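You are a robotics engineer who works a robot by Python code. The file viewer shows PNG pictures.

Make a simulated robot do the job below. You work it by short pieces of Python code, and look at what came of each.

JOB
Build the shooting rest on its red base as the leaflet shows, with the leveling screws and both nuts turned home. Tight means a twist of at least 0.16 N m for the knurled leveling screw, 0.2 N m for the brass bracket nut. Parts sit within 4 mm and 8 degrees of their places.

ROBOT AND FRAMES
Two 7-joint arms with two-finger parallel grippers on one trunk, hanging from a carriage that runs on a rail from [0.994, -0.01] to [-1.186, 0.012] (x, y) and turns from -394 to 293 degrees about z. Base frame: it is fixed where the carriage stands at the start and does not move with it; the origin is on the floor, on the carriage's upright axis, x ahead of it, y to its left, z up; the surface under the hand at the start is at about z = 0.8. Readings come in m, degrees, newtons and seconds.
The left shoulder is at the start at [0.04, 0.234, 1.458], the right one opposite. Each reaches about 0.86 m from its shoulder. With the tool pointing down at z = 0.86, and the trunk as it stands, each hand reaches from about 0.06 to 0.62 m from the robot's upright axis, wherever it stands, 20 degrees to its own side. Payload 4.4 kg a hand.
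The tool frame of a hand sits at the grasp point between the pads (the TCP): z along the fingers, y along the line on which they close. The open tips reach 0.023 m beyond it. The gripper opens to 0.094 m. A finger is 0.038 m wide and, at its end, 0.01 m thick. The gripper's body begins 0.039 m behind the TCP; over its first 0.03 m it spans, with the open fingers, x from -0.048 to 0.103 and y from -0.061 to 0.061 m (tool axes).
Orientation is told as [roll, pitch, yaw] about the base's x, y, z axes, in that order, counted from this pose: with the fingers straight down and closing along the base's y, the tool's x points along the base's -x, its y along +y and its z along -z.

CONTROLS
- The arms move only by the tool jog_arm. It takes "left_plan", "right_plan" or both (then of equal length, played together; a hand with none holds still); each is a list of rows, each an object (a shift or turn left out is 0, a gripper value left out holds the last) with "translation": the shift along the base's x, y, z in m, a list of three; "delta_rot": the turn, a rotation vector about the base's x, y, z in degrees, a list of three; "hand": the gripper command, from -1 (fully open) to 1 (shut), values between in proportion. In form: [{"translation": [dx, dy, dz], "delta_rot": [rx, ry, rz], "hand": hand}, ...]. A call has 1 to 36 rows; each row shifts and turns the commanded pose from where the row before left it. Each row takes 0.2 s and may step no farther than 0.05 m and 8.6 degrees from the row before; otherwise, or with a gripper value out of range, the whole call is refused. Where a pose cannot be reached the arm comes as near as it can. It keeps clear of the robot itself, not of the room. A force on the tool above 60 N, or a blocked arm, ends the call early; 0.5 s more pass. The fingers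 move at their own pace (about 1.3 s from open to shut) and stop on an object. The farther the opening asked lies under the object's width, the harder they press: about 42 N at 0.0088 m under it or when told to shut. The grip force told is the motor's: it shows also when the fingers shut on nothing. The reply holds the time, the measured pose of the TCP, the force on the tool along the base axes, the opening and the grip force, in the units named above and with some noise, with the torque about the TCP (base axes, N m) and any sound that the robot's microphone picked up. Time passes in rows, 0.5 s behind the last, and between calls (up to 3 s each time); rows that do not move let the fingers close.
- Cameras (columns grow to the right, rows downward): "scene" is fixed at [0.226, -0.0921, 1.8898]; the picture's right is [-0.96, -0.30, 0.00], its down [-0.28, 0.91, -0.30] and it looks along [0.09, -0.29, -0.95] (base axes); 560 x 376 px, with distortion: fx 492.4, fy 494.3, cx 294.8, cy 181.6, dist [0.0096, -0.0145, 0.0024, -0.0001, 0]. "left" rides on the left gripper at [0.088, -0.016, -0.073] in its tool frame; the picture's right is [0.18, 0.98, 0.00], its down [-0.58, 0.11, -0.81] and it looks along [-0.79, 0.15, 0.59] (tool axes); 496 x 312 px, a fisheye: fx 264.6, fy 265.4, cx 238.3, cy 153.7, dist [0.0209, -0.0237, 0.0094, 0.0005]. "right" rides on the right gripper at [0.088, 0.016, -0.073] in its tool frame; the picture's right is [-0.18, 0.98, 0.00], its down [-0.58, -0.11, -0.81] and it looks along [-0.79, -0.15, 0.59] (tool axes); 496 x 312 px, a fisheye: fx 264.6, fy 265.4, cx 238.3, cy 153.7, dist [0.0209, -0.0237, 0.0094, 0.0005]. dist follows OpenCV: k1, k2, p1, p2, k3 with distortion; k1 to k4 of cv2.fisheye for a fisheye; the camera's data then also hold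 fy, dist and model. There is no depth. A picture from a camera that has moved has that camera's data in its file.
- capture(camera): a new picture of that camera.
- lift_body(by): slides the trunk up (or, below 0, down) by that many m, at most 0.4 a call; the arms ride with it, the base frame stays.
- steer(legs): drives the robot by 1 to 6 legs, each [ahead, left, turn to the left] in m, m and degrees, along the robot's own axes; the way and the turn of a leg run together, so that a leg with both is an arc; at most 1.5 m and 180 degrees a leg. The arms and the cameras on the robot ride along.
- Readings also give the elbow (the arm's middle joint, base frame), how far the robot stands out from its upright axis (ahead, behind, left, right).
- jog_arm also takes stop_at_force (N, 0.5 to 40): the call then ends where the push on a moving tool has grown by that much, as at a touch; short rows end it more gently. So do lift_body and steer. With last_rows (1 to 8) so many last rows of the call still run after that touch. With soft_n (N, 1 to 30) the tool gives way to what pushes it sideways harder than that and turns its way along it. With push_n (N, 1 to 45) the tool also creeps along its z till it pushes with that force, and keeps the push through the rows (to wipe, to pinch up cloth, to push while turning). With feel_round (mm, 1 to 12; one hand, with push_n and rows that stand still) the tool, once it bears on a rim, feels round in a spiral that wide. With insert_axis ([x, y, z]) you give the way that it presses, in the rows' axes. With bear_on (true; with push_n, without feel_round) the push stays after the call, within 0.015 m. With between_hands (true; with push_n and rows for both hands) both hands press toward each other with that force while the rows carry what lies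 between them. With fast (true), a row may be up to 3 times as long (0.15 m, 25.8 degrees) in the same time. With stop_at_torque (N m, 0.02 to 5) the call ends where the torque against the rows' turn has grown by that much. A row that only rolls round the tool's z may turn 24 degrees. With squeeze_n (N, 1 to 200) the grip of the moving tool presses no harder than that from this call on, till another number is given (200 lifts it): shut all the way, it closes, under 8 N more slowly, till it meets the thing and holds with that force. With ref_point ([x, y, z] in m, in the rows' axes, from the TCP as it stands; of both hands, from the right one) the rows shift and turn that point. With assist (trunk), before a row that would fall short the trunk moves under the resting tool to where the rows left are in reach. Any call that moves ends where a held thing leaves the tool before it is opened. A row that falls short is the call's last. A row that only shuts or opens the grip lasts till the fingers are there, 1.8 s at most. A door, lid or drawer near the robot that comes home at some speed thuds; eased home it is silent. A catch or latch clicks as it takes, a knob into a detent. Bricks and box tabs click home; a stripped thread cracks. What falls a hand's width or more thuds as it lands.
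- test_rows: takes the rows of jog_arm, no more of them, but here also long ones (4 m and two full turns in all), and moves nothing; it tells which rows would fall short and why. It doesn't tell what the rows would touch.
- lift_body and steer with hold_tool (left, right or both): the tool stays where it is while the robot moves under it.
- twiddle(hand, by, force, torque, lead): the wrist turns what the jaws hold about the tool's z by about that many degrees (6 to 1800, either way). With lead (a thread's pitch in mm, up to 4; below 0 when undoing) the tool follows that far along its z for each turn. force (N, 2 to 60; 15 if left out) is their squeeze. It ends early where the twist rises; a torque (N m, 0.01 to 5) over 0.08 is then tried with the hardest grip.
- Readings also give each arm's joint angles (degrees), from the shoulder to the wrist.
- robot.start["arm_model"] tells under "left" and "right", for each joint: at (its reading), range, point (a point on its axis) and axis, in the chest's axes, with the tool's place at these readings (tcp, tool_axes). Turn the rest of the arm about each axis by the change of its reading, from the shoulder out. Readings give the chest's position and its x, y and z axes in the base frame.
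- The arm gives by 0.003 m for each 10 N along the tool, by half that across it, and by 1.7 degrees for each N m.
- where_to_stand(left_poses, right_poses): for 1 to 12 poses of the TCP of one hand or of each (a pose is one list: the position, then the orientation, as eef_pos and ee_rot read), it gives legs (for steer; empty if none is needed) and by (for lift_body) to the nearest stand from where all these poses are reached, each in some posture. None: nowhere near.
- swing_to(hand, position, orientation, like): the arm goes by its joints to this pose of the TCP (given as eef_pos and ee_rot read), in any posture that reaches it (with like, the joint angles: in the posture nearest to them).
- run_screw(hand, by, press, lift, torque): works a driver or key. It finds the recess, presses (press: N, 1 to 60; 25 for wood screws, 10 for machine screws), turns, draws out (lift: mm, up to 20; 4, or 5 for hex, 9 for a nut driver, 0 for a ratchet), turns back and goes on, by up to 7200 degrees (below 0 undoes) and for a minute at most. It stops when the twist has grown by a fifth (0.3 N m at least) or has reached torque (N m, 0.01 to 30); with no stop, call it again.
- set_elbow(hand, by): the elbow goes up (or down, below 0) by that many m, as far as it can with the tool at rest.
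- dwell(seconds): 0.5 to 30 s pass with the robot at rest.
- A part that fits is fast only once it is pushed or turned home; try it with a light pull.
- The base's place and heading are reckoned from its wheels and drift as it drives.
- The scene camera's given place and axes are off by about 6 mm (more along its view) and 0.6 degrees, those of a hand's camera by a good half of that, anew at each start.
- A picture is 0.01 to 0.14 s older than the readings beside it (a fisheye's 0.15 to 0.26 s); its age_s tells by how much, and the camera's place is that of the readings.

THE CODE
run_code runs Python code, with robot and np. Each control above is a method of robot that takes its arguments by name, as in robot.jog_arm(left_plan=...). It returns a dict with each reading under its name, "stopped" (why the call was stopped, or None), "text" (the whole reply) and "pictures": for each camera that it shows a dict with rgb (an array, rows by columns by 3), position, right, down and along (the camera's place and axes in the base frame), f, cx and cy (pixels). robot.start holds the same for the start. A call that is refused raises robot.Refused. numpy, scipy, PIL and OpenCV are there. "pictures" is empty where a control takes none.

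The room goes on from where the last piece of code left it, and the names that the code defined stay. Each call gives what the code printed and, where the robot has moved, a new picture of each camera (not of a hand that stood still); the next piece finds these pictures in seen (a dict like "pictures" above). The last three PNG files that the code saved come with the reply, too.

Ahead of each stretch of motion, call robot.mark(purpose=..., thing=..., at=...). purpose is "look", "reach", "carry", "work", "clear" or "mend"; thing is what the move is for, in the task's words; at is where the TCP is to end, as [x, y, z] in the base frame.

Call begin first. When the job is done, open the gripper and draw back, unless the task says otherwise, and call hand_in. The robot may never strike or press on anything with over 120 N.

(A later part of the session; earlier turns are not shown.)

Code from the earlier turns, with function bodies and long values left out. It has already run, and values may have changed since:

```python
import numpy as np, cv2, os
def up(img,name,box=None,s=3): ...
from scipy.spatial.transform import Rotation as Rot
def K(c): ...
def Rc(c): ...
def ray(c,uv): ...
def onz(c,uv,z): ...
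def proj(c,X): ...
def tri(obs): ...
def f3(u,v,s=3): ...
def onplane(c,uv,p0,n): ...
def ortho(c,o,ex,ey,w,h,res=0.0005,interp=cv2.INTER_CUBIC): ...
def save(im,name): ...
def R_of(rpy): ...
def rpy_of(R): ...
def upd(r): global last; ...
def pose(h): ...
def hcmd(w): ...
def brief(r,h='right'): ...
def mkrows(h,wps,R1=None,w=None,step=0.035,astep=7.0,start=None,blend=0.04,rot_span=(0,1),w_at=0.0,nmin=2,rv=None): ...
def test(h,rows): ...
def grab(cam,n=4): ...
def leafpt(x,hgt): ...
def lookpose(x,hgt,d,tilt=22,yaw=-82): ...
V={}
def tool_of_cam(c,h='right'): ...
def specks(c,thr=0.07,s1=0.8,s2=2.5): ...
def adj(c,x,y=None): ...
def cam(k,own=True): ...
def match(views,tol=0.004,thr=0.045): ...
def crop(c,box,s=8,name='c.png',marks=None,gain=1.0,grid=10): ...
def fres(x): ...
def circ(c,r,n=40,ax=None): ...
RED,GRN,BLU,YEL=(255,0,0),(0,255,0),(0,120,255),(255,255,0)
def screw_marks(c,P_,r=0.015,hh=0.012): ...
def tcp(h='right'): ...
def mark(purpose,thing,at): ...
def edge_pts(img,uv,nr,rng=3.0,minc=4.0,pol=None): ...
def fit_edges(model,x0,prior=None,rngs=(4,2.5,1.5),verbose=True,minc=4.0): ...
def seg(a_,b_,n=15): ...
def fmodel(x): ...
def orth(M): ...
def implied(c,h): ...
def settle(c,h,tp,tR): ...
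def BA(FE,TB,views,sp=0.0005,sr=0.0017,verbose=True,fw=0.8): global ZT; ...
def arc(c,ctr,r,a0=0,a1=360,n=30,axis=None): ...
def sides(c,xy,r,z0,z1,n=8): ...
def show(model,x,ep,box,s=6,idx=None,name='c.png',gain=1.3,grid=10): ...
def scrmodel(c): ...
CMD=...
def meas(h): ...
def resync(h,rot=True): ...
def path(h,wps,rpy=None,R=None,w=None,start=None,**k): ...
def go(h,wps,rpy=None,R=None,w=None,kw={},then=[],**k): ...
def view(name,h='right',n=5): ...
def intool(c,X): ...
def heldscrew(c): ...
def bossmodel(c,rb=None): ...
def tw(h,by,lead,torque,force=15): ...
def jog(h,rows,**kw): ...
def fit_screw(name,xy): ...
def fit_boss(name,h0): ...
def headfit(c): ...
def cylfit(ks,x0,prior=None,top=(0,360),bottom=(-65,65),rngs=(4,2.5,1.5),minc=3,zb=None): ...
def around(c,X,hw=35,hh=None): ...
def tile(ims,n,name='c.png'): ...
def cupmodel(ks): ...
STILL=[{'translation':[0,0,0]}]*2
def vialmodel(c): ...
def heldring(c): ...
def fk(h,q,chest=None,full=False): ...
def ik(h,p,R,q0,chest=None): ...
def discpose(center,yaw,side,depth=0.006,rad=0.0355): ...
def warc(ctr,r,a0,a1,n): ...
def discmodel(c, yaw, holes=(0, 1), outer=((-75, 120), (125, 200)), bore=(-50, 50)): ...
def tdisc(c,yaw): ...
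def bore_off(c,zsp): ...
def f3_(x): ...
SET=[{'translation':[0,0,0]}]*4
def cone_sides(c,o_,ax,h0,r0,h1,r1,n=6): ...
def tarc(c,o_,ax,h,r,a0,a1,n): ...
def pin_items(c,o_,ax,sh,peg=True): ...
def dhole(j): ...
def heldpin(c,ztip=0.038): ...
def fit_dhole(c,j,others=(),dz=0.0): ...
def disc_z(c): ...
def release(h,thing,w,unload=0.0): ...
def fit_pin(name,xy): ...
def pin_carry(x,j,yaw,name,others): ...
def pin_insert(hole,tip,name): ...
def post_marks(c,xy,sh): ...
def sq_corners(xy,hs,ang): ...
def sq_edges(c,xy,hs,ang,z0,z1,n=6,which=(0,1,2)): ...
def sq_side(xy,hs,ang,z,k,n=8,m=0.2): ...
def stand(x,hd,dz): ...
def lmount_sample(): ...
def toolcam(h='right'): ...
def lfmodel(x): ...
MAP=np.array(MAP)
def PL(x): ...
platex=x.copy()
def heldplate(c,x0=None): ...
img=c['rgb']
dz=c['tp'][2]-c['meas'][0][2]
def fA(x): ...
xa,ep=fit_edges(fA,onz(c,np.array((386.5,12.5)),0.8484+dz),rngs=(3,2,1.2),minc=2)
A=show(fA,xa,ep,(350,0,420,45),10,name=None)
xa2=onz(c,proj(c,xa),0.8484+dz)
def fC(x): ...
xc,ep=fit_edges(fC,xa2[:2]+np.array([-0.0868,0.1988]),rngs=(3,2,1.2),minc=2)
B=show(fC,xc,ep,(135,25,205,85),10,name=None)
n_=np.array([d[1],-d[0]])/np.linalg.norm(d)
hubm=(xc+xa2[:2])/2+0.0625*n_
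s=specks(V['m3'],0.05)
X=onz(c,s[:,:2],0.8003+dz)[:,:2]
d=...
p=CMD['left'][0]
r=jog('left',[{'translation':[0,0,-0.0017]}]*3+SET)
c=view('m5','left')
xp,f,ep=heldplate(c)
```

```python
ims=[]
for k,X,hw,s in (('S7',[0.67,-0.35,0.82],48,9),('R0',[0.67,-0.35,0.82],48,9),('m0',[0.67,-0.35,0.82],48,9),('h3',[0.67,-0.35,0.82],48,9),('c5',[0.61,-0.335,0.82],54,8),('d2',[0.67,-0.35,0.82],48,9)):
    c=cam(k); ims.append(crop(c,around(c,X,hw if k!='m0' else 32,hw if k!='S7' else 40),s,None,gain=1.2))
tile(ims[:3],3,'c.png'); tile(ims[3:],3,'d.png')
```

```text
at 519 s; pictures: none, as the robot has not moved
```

View /workdir/runs/start0/c.png

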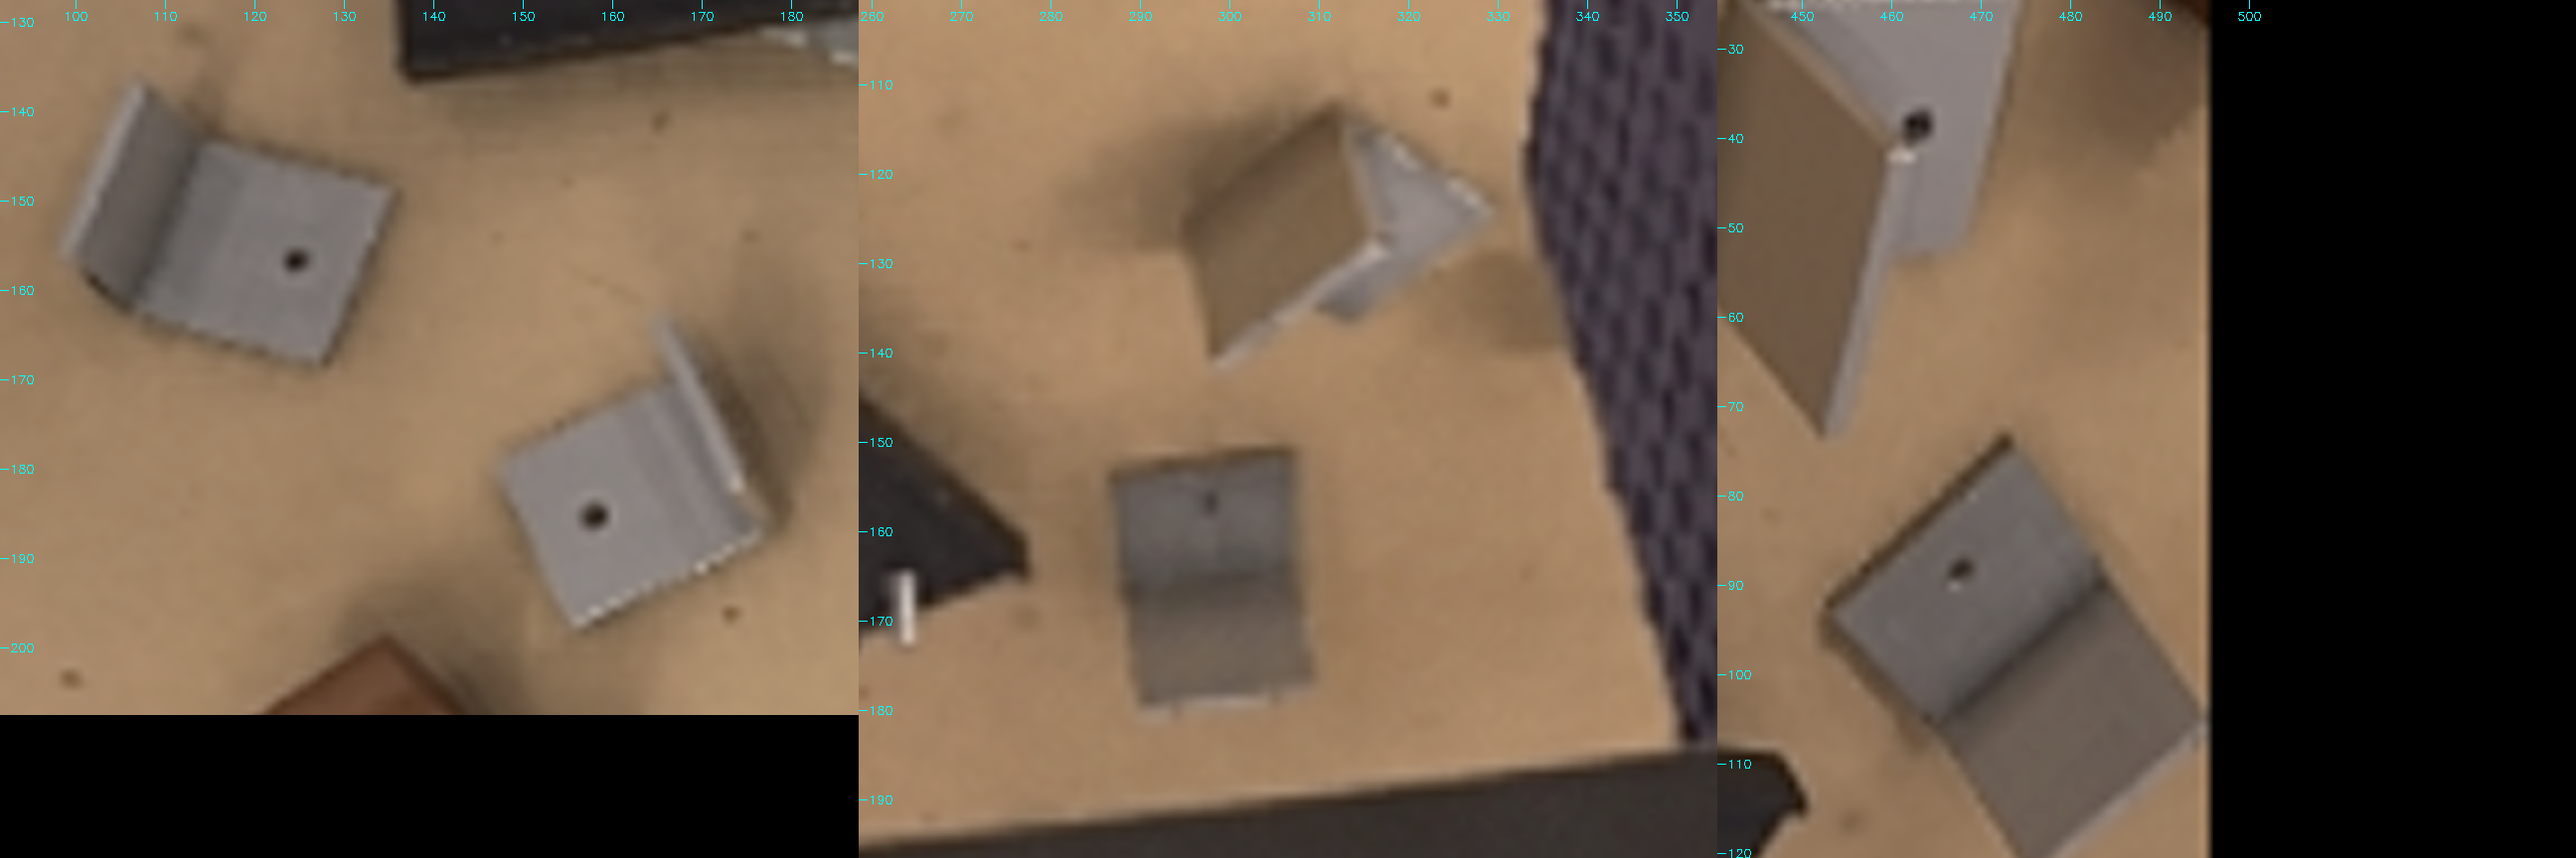

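View /workdir/runs/start0/d.png

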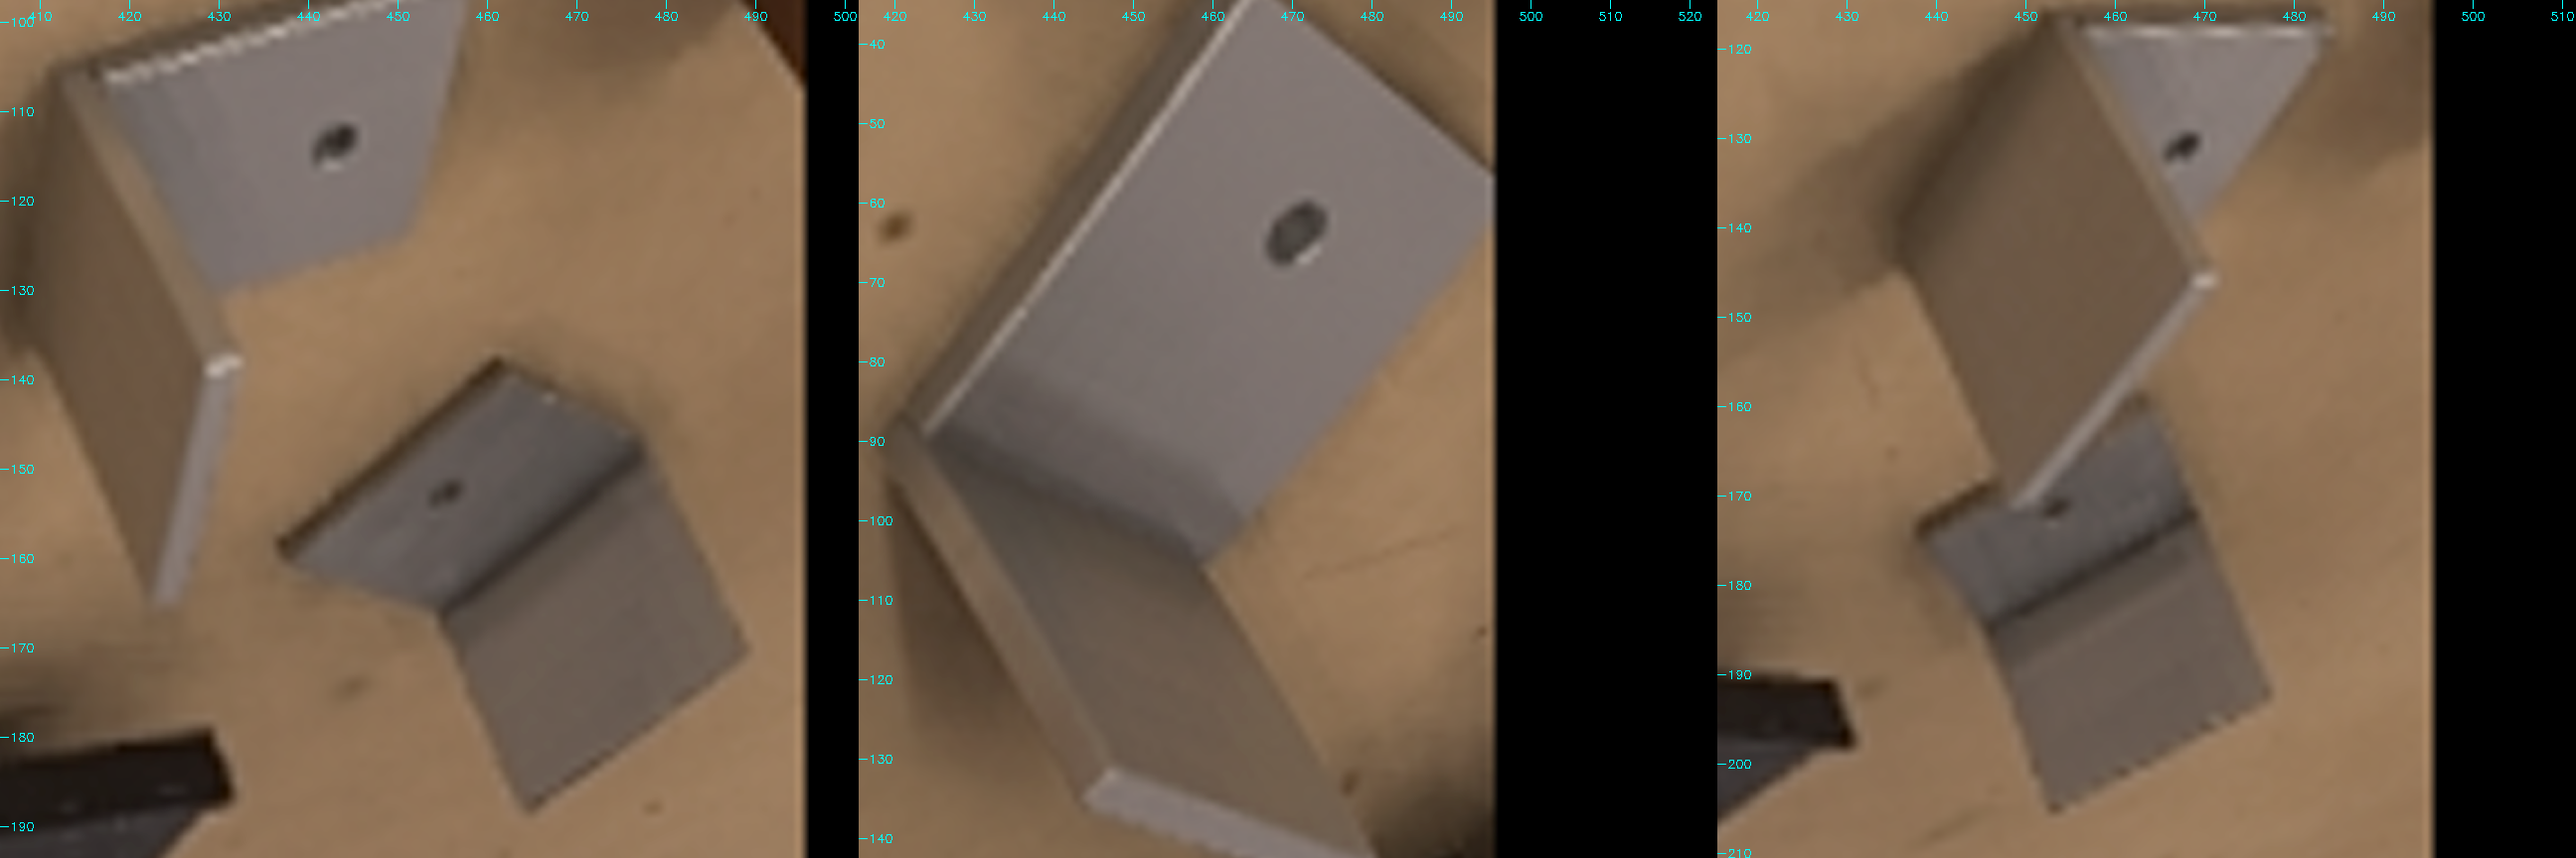

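```python
BF={'2hole':{'S7':(158,185.2),'h3':(443,113.5),'d2':(467.5,131),'c5':(470.5,64)},
'2topN':{'S7':(174,182.3),'h3':(430.5,138.3),'c5':(445.5,133.3),'R0':(316.8,128.3)},
'2topF':{'S7':(165.3,162.7),'h3':(424,164.7),'R0':(298.7,141.5)},
'2free':{'S7':(147,179.5),'h3':(451,124)},
'1hole':{'S7':(124.7,156.7),'h3':(455.5,152.8),'R0':(297.8,157)},
'1topF':{'S7':(107.3,137),'h3':(464.7,188.3),'R0':(290,180.3)},
'1topN':{'S7':(98.6,156.3),'h3':(489.3,170.3),'R0':(309.8,177.7)},
'1free':{'S7':(136,149),'h3':(437,160)}}
BP={}
for n,o_ in BF.items():
    X,e=tri([(cam(k),uv) for k,uv in o_.items()]); BP[n]=X; print(n,X,np.abs(e).max())
for b in '12':
    m_=(BP[b+'topN']+BP[b+'topF'])/2; d=BP[b+'topN']-BP[b+'topF']; e=m_-BP[b+'hole']
    print(b,'mid',m_,'width',np.linalg.norm(d),'edge az',np.degrees(np.arctan2(d[1],d[0])),'hole->upright',np.linalg.norm(e[:2]),np.degrees(np.arctan2(e[1],e[0])))
```

```text
2hole [ 0.6202 -0.3279  0.8049] 0.6
2topN [ 0.5754 -0.3375  0.8438] 0.5
2topF [ 0.6105 -0.3731  0.8439] 0.6
2free [ 0.649  -0.3333  0.8057] 0.1
1hole [ 0.7202 -0.3691  0.8057] 0.5
1topF [ 0.7595 -0.3923  0.8447] 0.7
1topN [ 0.7587 -0.3433  0.8443] 0.7
1free [ 0.7033 -0.3947  0.8047] 0.4
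1 mid [ 0.7591 -0.3678  0.8445] width 0.048988043496593615 edge az 90.92917076403153 hole->upright 0.03886664355525195 1.9729465425714088
2 mid [ 0.5929 -0.3553  0.8438] width 0.05001826198637522 edge az 134.6097010536313 hole->upright 0.03870998170711292 -134.8177050525919
at 519 s; pictures: none, as the robot has not moved
```

```python
import inspect
print(BP)
st=(CMD['left'][0]+[0,0,0.004],CMD['left'][1])
rows=path('left',[[0.3231,-0.3096,1.0],[0.56,-0.345,1.0],[0.757,-0.3678,0.897]],rpy=[0,0,-88.5],w=0.03,rot_span=(0.12,0.95),w_at=0.3,start=st)
test('left',[{'translation':[0,0,0.004]}]+rows)
```

```text
{'2hole': array([ 0.6202, -0.3279,  0.8049]), '2topN': array([ 0.5754, -0.3375,  0.8438]), '2topF': array([ 0.6105, -0.3731,  0.8439]), '2free': array([ 0.649 , -0.3333,  0.8057]), '1hole': array([ 0.7202, -0.3691,  0.8057]), '1topF': array([ 0.7595, -0.3923,  0.8447]), '1topN': array([ 0.7587, -0.3433,  0.8443]), '1free': array([ 0.7033, -0.3947,  0.8047])}
21 rows: every row is in reach
at 519 s; pictures: scene
```

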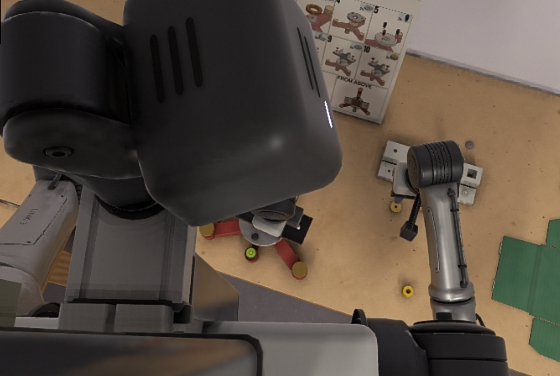

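```python
release('left','black top plate',0.075,unload=0.004)
view('pl_rel','left')
mark('reach','first L bracket',[0.757,-0.3678,0.897])
go('left',[[0.3231,-0.3096,1.0],[0.56,-0.345,1.0],[0.757,-0.3678,0.897]],rpy=[0,0,-88.5],w=0.03,rot_span=(0.12,0.95),w_at=0.3,then=SET)
c=view('b1a','left')
save(up(V['pl_rel']['rgb'],2),'a.png')
crop(c,(0,0,496,312),3,'b.png',[(proj(c,np.array([BP[k] for k in BP])),RED)],gain=1.3,grid=50)
```

```text
t 519.7 stop: None | left pos [0.3244, -0.3075, 0.9452] rot [0.1, 0.0, 174.0] F [-0.5, -0.1, -0.6] M [0.0, 0.03, 0.03] w 0.0749 g 0.1 q [46.1, 11.4, -92.3, 105.8, 45.5, -91.5, -17.4]
   >> left joints allow a turn about the tool's z of: [190.0, -220.0]
   meas [ 0.3246 -0.3079  0.9447] [  0.02   0.   173.98] meas-cmd mm [ 1.4  1.7 -0.8] chest z 1.381
t 524.6 stop: None | left pos [0.7585, -0.3676, 0.8965] rot [0.0, 0.2, -88.5] F [0.9, -0.5, -0.7] M [-0.01, -0.02, -0.03] w 0.0298 g 0.0 q [35.9, 48.5, -61.6, 85.4, 57.4, -72.9, 18.4]
   >> left joints allow a turn about the tool's z of: [200.0, -220.0]
   meas [ 0.758  -0.3673  0.8962] [ -0.     0.19 -88.53] meas-cmd mm [ 1.   0.5 -0.8] chest z 1.3808
Traceback (most recent call last):
  File "code113", line 6, in <module>
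    save(up(V['pl_rel']['rgb'],2),'a.png')
         ~~^^^^^^^^^^^^^^^^^^^^^^
  File "code1", line 13, in up
    Image.fromarray(im).save(name)
    ~~~~~~~~~~~~~~~~~~~~~~~~^^^^^^
ValueError: unknown file extension:
at 525 s; pictures: scene, left
```

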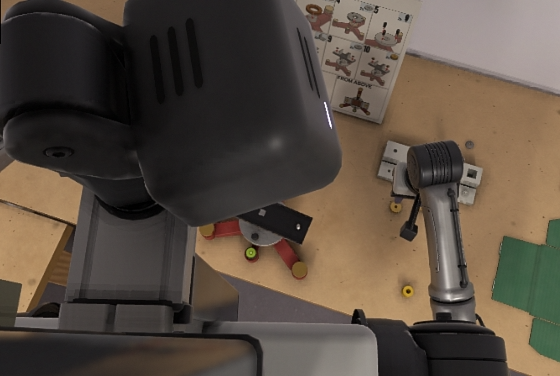

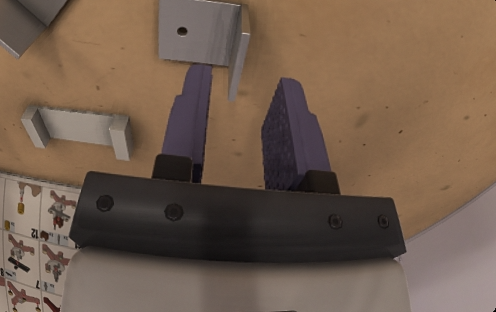

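```python
c=cam('b1a')
crop(c,(140,0,290,120),8,'b.png',[(proj(c,np.array([BP[k] for k in BP if k[0]=='1'])),RED)],gain=1.3,grid=10)
crop(cam('pl_rel'),(0,0,496,312),3,'a.png',gain=1.8,grid=50)
crop(c,(0,0,496,312),3,'c.png',[(proj(c,np.array([BP[k] for k in BP])),RED)],gain=1.3,grid=50)
```

```text
at 525 s; pictures: b.png, a.png, c.png
```

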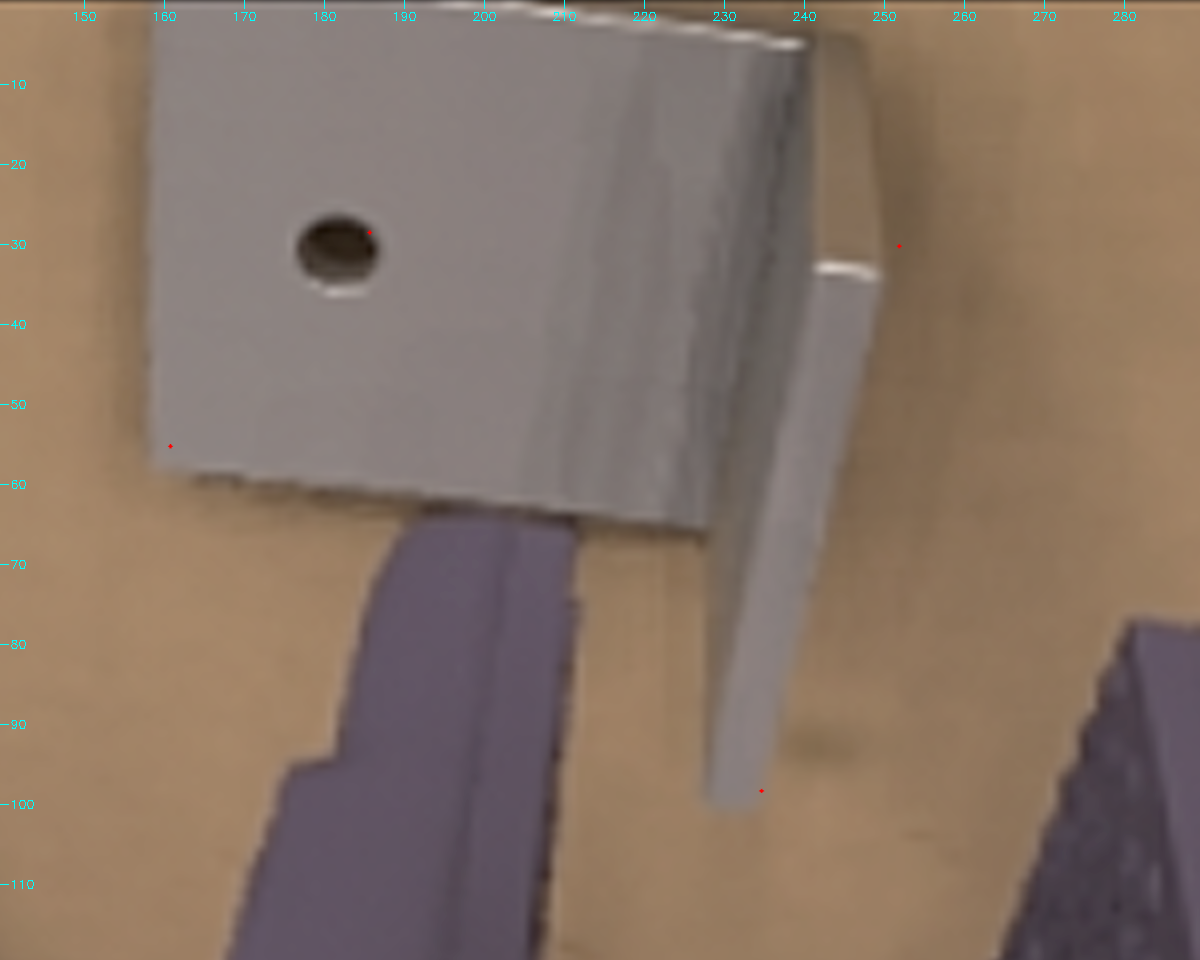

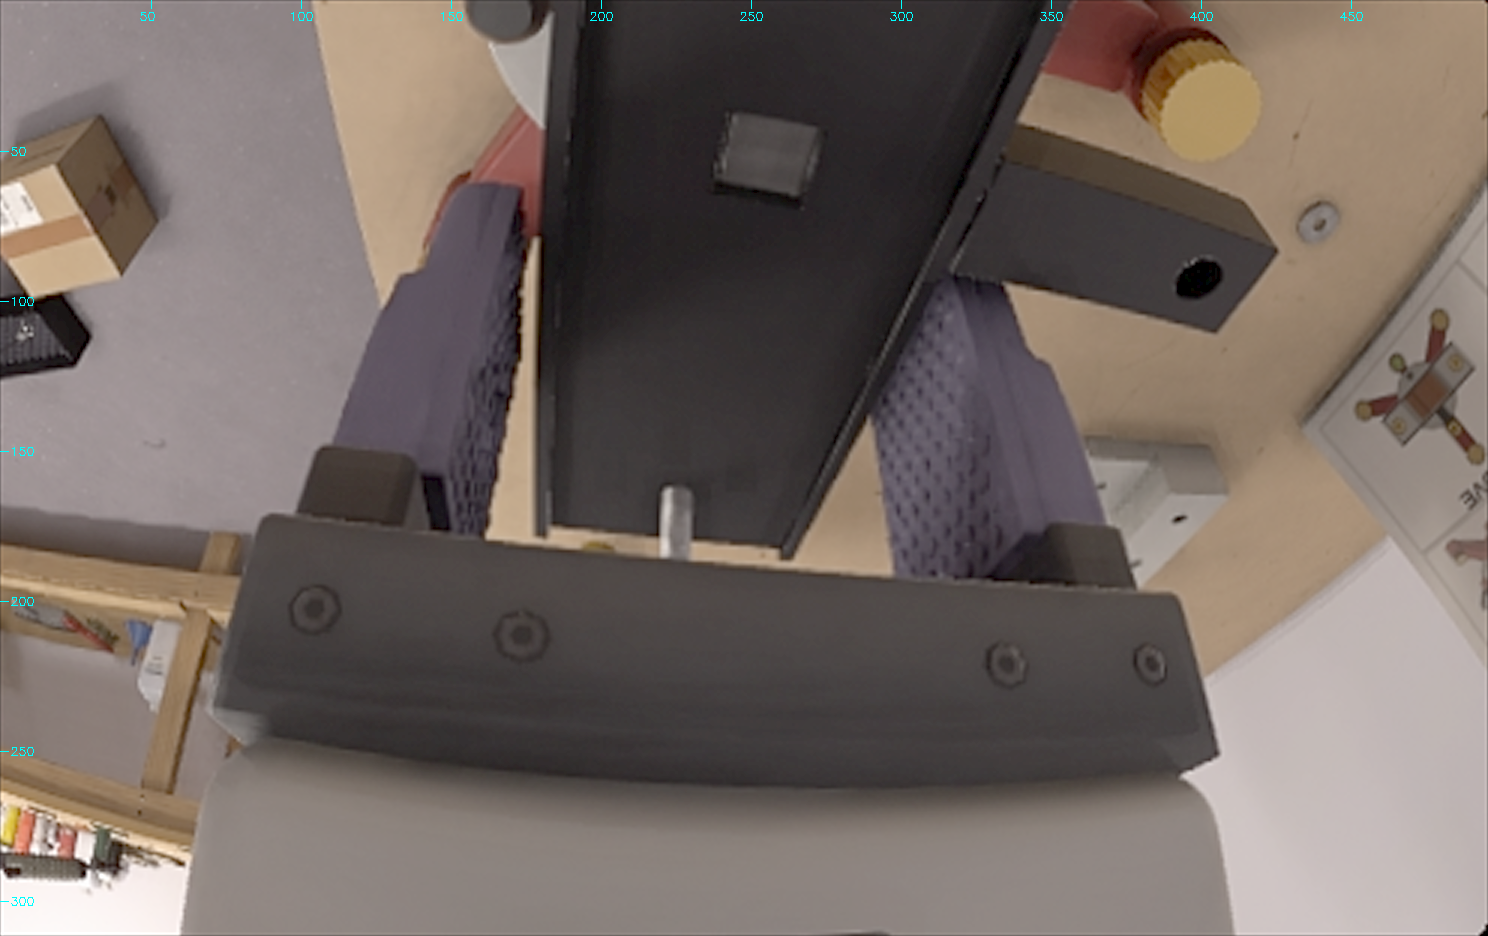

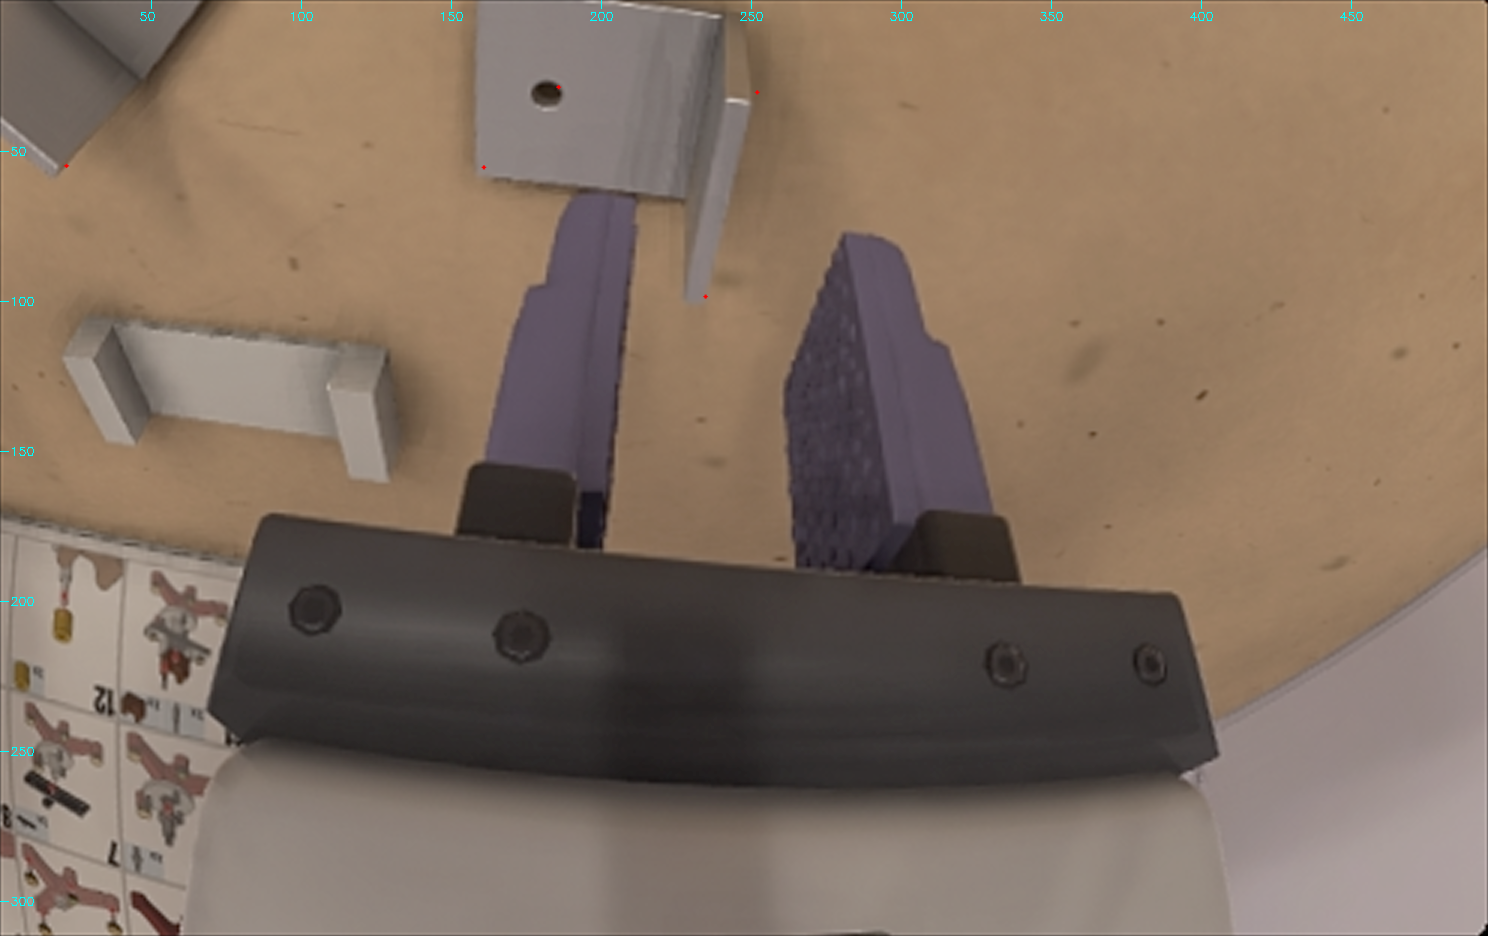

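```python
def brmodel(c,o_,Rb,W=0.025,Lf=0.017,Ui=0.037,Uo=0.041,H=0.039,rh=0.0033,parts='hfnFio'):
    """o_: hole centre on the foot's top; Rb: cols = (toward upright, left, up)"""
    T=lambda X,Tg:(c['rgb'],c,o_+X@Rb.T,Tg@Rb.T); out=[]
    if 'h' in parts: out.append(T(*warc([0,0,0],rh,0,360,24)))
    if 'f' in parts: out.append(T(*seg([-Lf,-W+.003,0],[-Lf,W-.003,0],16)))
    if 'F' in parts: out.append(T(*seg([-Lf+.003,-W,0],[0.012,-W,0],12)))
    if 'n' in parts: out.append(T(*seg([0.012,W,0],[Ui-.003,W,0],10)))
    if 'i' in parts: out.append(T(*seg([Ui,-W+.003,H],[Ui,W-.003,H],16)))
    if 'o' in parts: out.append(T(*seg([Uo,-W+.003,H],[Uo,W-.003,H],16)))
    if 'e' in parts: out.append(T(*seg([Ui+.001,-W,H],[Uo-.001,-W,H],3))); out.append(T(*seg([Ui+.001,W,H],[Uo-.001,W,H],3)))
    return out
Rz=lambda a:Rot.from_euler('z',a).as_matrix()
c=cam('b1a')
m=lambda x:brmodel(c,np.array([x[0],x[1],0.8043]),Rz(x[2]*10),x[3],x[4],x[5],x[6],x[7],x[8],'hfnFioe')
x0=[0.7176,-0.3708,np.radians(1.5)/10,0.025,0.016,0.037,0.041,0.04,0.0034]
x,ep=fit_edges(m,x0,rngs=(3,2,1.5)); print(np.degrees(x[2]*10))
show(m,x,ep,(140,0,290,120),8,name='b.png'); xb1=x
```

```text
fit [ 0.7174 -0.372   0.0029  0.0252  0.0168  0.0371  0.0418  0.0391  0.0035] sd [0.09 0.07 0.27 0.08 0.11 0.11 0.11 0.23 0.06] n [24, 15, 12, 6, 16, 16, 3, 3] med px 0.1416956013198294
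1.6549571224139301
at 525 s; pictures: b.png
```

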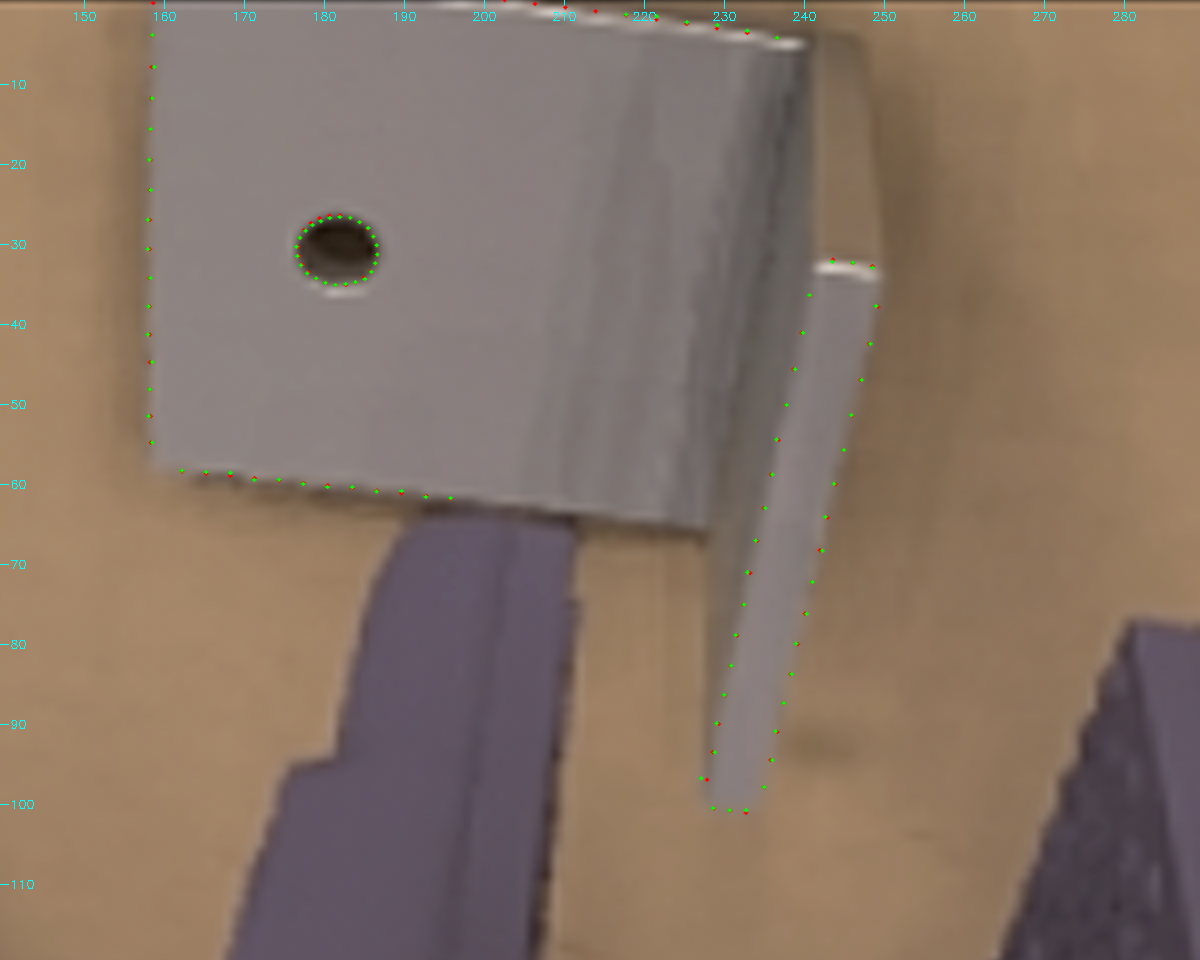

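```python
g=[0.7569,-0.3709,0.836]
mark('reach','first L bracket',g)
go('left',[[0.7569,-0.3709,0.878],g],rpy=[0,0,-88.35],w=0.022,step=0.02,blend=0.015,then=[{'hand':1.0}]+STILL)
c=view('b1g','left')
crop(c,(80,0,400,200),4,'b.png',gain=1.3,grid=20)
```

```text
t 527.4 stop: None | left pos [0.7564, -0.3688, 0.8346] rot [0.0, 0.3, -88.5] F [-0.5, 0.1, -0.2] M [0.02, 0.02, 0.04] w 0.0043 g 41.3 q [33.9, 42.6, -62.5, 74.1, 55.4, -66.7, 14.1]
   >> left joints allow a turn about the tool's z of: [190.0, -220.0]
   meas [ 0.7569 -0.37    0.8343] [  0.03   0.33 -88.51] meas-cmd mm [ 0.   0.9 -1.7] chest z 1.3808
at 527 s; pictures: scene, left, b.png
```

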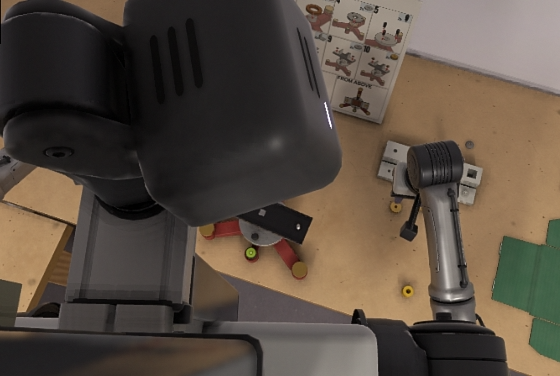

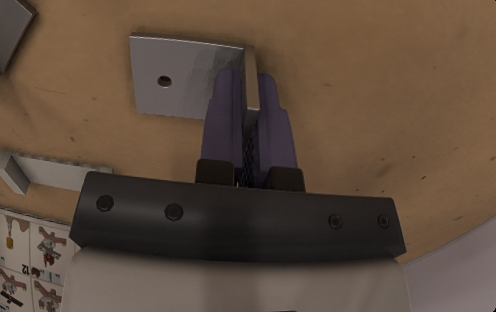

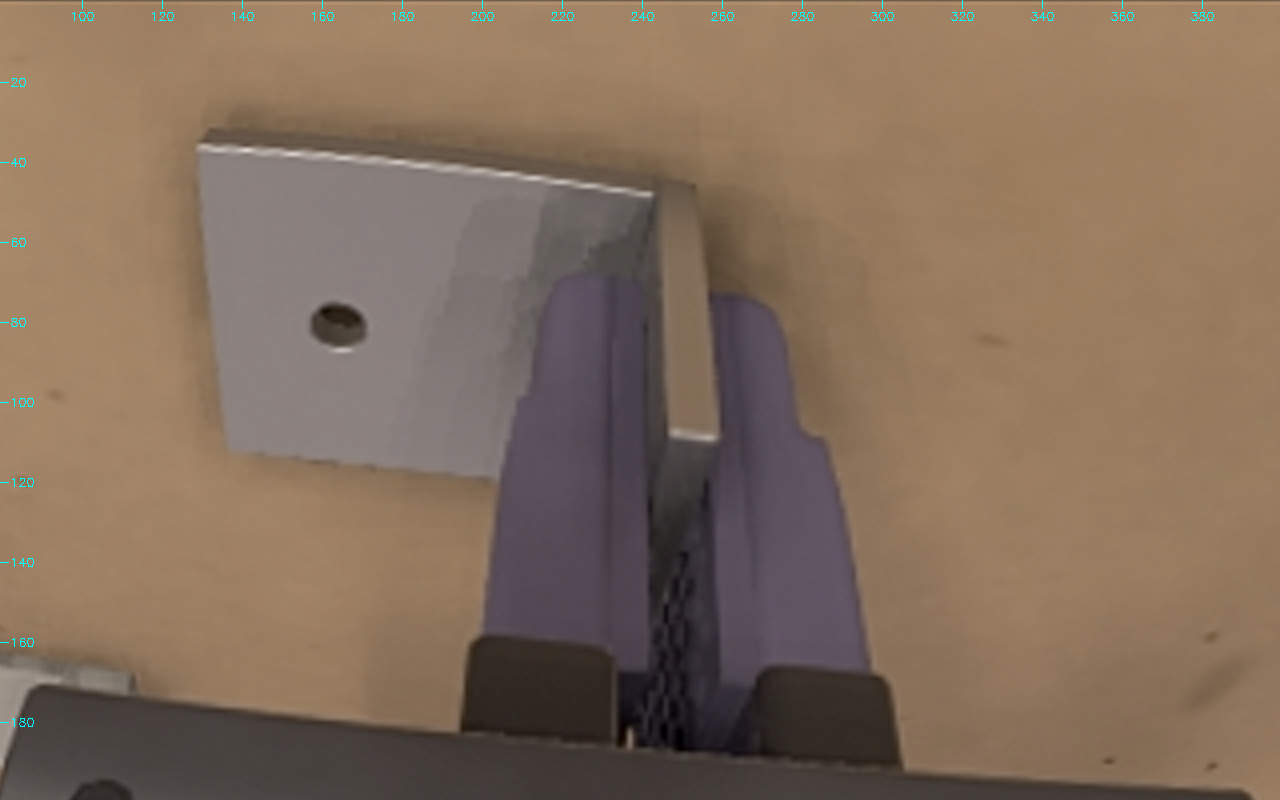

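```python
c=cam('b1g')
m=lambda x:brmodel(c,np.array([x[0],x[1],x[3]]),Rz(x[2]*10),0.0252,0.0168,0.0371,0.0418,0.0391,0.0035,'hfnF')
x,ep=fit_edges(m,[0.7174,-0.372,np.radians(1.5)/10,0.8055],rngs=(3,2,1.5)); print(np.degrees(x[2]*10), 'hole in tool',intool(c,[x[0],x[1],x[3]]))
show(m,x,ep,(110,20,290,140),6,name='b.png')
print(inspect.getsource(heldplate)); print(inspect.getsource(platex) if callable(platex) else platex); print(PL)
```

```text
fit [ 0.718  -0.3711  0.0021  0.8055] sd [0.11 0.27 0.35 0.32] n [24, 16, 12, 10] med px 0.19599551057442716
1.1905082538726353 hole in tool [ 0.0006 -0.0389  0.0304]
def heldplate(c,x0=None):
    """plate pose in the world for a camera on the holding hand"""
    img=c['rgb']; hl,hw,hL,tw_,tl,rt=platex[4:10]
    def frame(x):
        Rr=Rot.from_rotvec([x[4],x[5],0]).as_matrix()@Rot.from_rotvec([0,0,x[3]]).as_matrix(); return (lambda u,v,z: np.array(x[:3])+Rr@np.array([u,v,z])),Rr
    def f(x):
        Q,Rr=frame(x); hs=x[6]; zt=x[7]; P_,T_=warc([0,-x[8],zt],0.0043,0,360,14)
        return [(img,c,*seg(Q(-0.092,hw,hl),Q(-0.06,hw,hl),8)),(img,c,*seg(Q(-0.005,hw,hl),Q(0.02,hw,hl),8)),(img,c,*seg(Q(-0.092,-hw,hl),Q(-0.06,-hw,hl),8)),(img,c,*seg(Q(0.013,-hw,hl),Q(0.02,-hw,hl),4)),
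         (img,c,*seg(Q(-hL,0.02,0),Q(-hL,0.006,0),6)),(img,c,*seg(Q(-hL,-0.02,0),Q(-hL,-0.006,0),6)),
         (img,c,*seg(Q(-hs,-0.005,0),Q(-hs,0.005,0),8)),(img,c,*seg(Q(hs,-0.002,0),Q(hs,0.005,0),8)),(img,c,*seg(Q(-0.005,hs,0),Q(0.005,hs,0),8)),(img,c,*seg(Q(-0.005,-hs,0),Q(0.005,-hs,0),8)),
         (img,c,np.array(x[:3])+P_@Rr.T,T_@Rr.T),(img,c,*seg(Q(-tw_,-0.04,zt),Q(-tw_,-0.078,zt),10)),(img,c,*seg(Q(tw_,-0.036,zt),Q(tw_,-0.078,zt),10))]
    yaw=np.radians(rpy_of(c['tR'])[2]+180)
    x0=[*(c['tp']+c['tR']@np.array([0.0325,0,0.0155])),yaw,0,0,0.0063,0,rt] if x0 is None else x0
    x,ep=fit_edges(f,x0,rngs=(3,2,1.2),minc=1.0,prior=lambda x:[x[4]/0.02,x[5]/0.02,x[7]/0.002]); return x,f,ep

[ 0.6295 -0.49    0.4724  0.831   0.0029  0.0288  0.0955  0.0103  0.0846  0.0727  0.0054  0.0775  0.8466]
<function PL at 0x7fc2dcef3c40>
at 527 s; pictures: b.png
```

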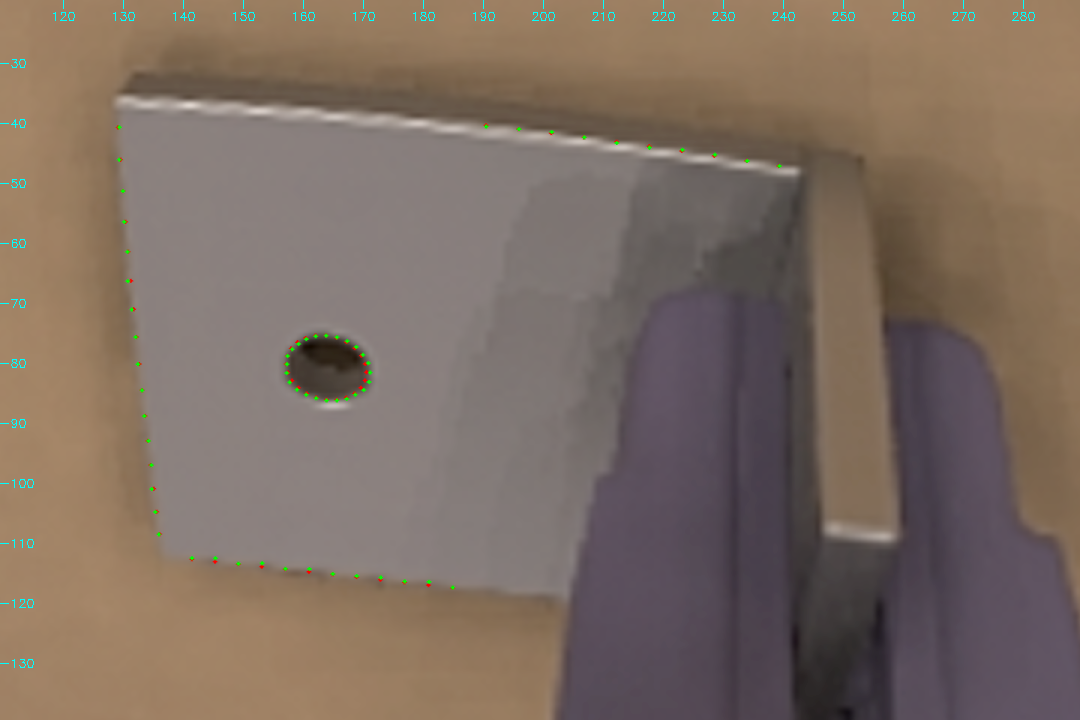

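```python
HB=np.array([0.0006,-0.0389,0.0304])
Rt=R_of([0,0,-96.0]); tgt=np.array([0.278,-0.304,0])-(Rt@HB)*[1,1,0]; print(tgt)
mark('carry','first L bracket',[tgt[0],tgt[1],0.965])
rows=path('left',[[0.7569,-0.3709,0.92],[0.52,-0.335,1.03],[tgt[0],tgt[1],1.03]],R=Rt,blend=0.07,rot_span=(0.1,0.9))
test('left',rows)
jog('left',rows+SET)
c=view('b1h','left')
crop(c,(0,0,496,312),3,'b.png',gain=1.6,grid=20)
```

```text
[ 0.3166 -0.3087  0.    ]
18 rows: every row is in reach
t 531.9 stop: None | left pos [0.3154, -0.3069, 1.0293] rot [0.2, -0.1, -95.9] F [0.6, 0.6, -0.1] M [-0.02, -0.01, -0.02] w 0.0043 g 42.0 q [50.4, 9.4, -86.7, 114.3, 52.2, -102.0, 77.6]
   >> left joints allow a turn about the tool's z of: [270.0, -100.0]
   meas [ 0.3157 -0.3073  1.0289] [  0.18  -0.08 -95.91] meas-cmd mm [-0.9  1.4 -1.1] chest z 1.3816
at 532 s; pictures: scene, left, b.png
```

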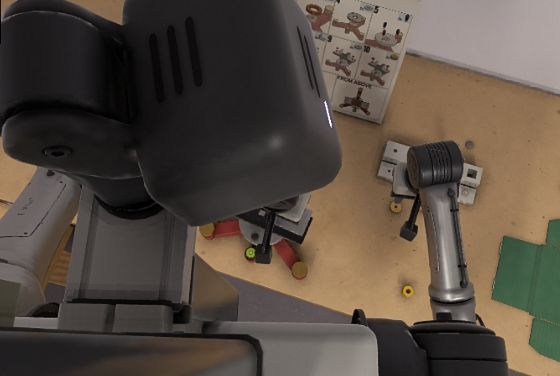

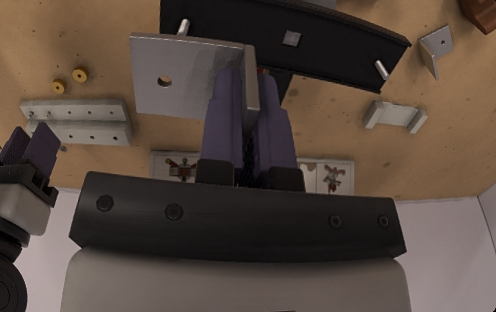

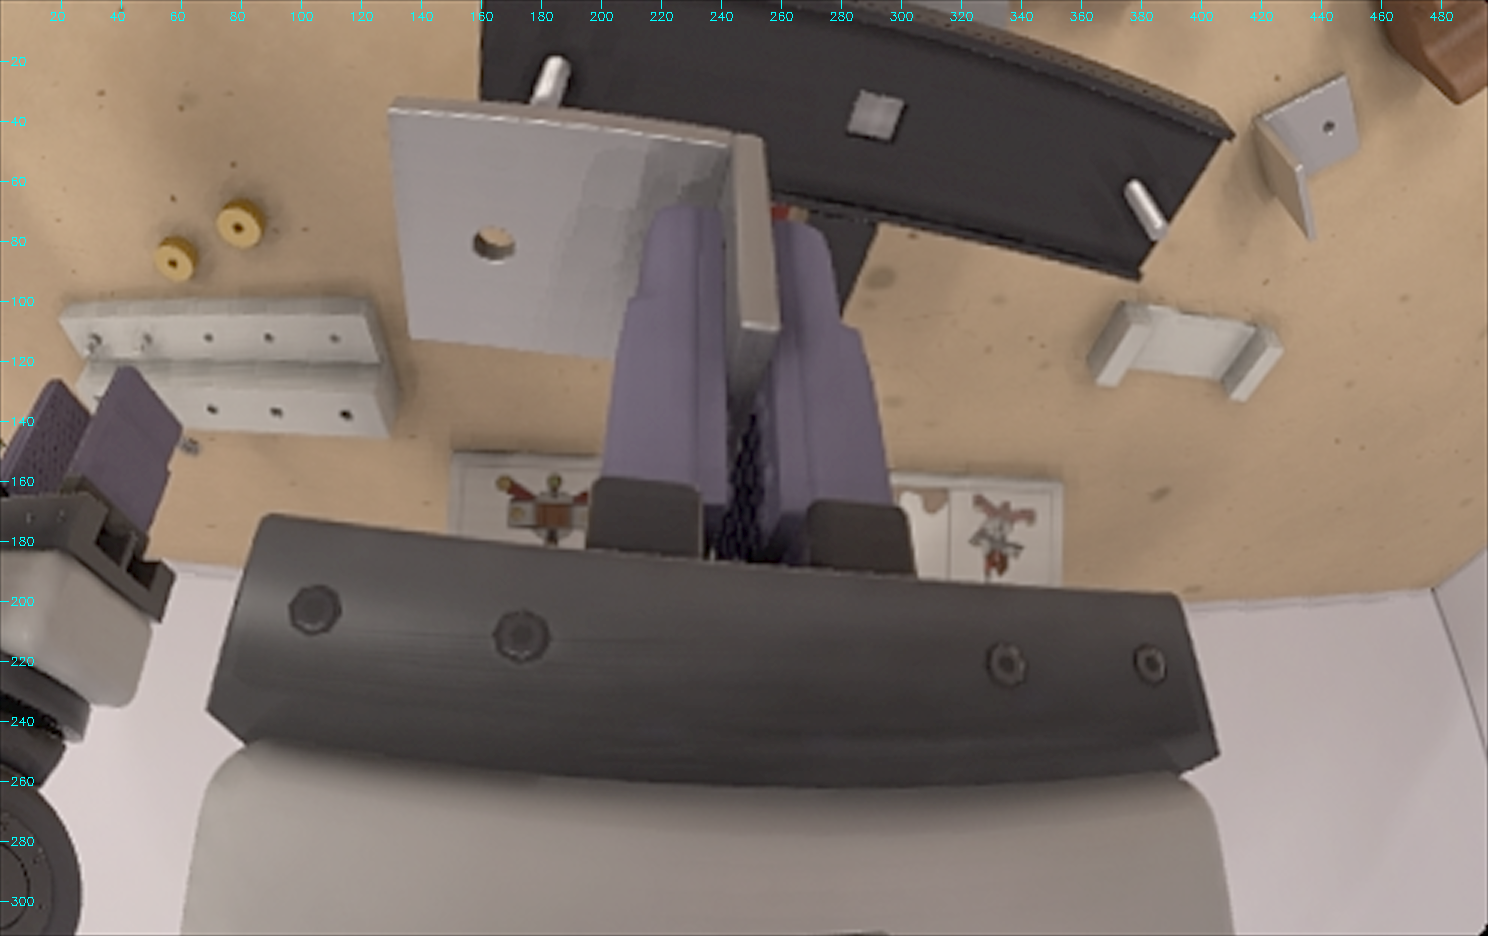

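```python
c=cam('b1h')
a=crop(c,(150,0,230,50),10,None,gain=2.0); b=crop(c,(350,30,430,100),10,None,gain=2.0); d=crop(c,(260,10,320,60),10,None,gain=2.0); e=crop(c,(250,50,330,110),10,None,gain=2.0)
tile([a,b,d,e],2,'b.png')
```

```text
at 532 s; pictures: b.png
```

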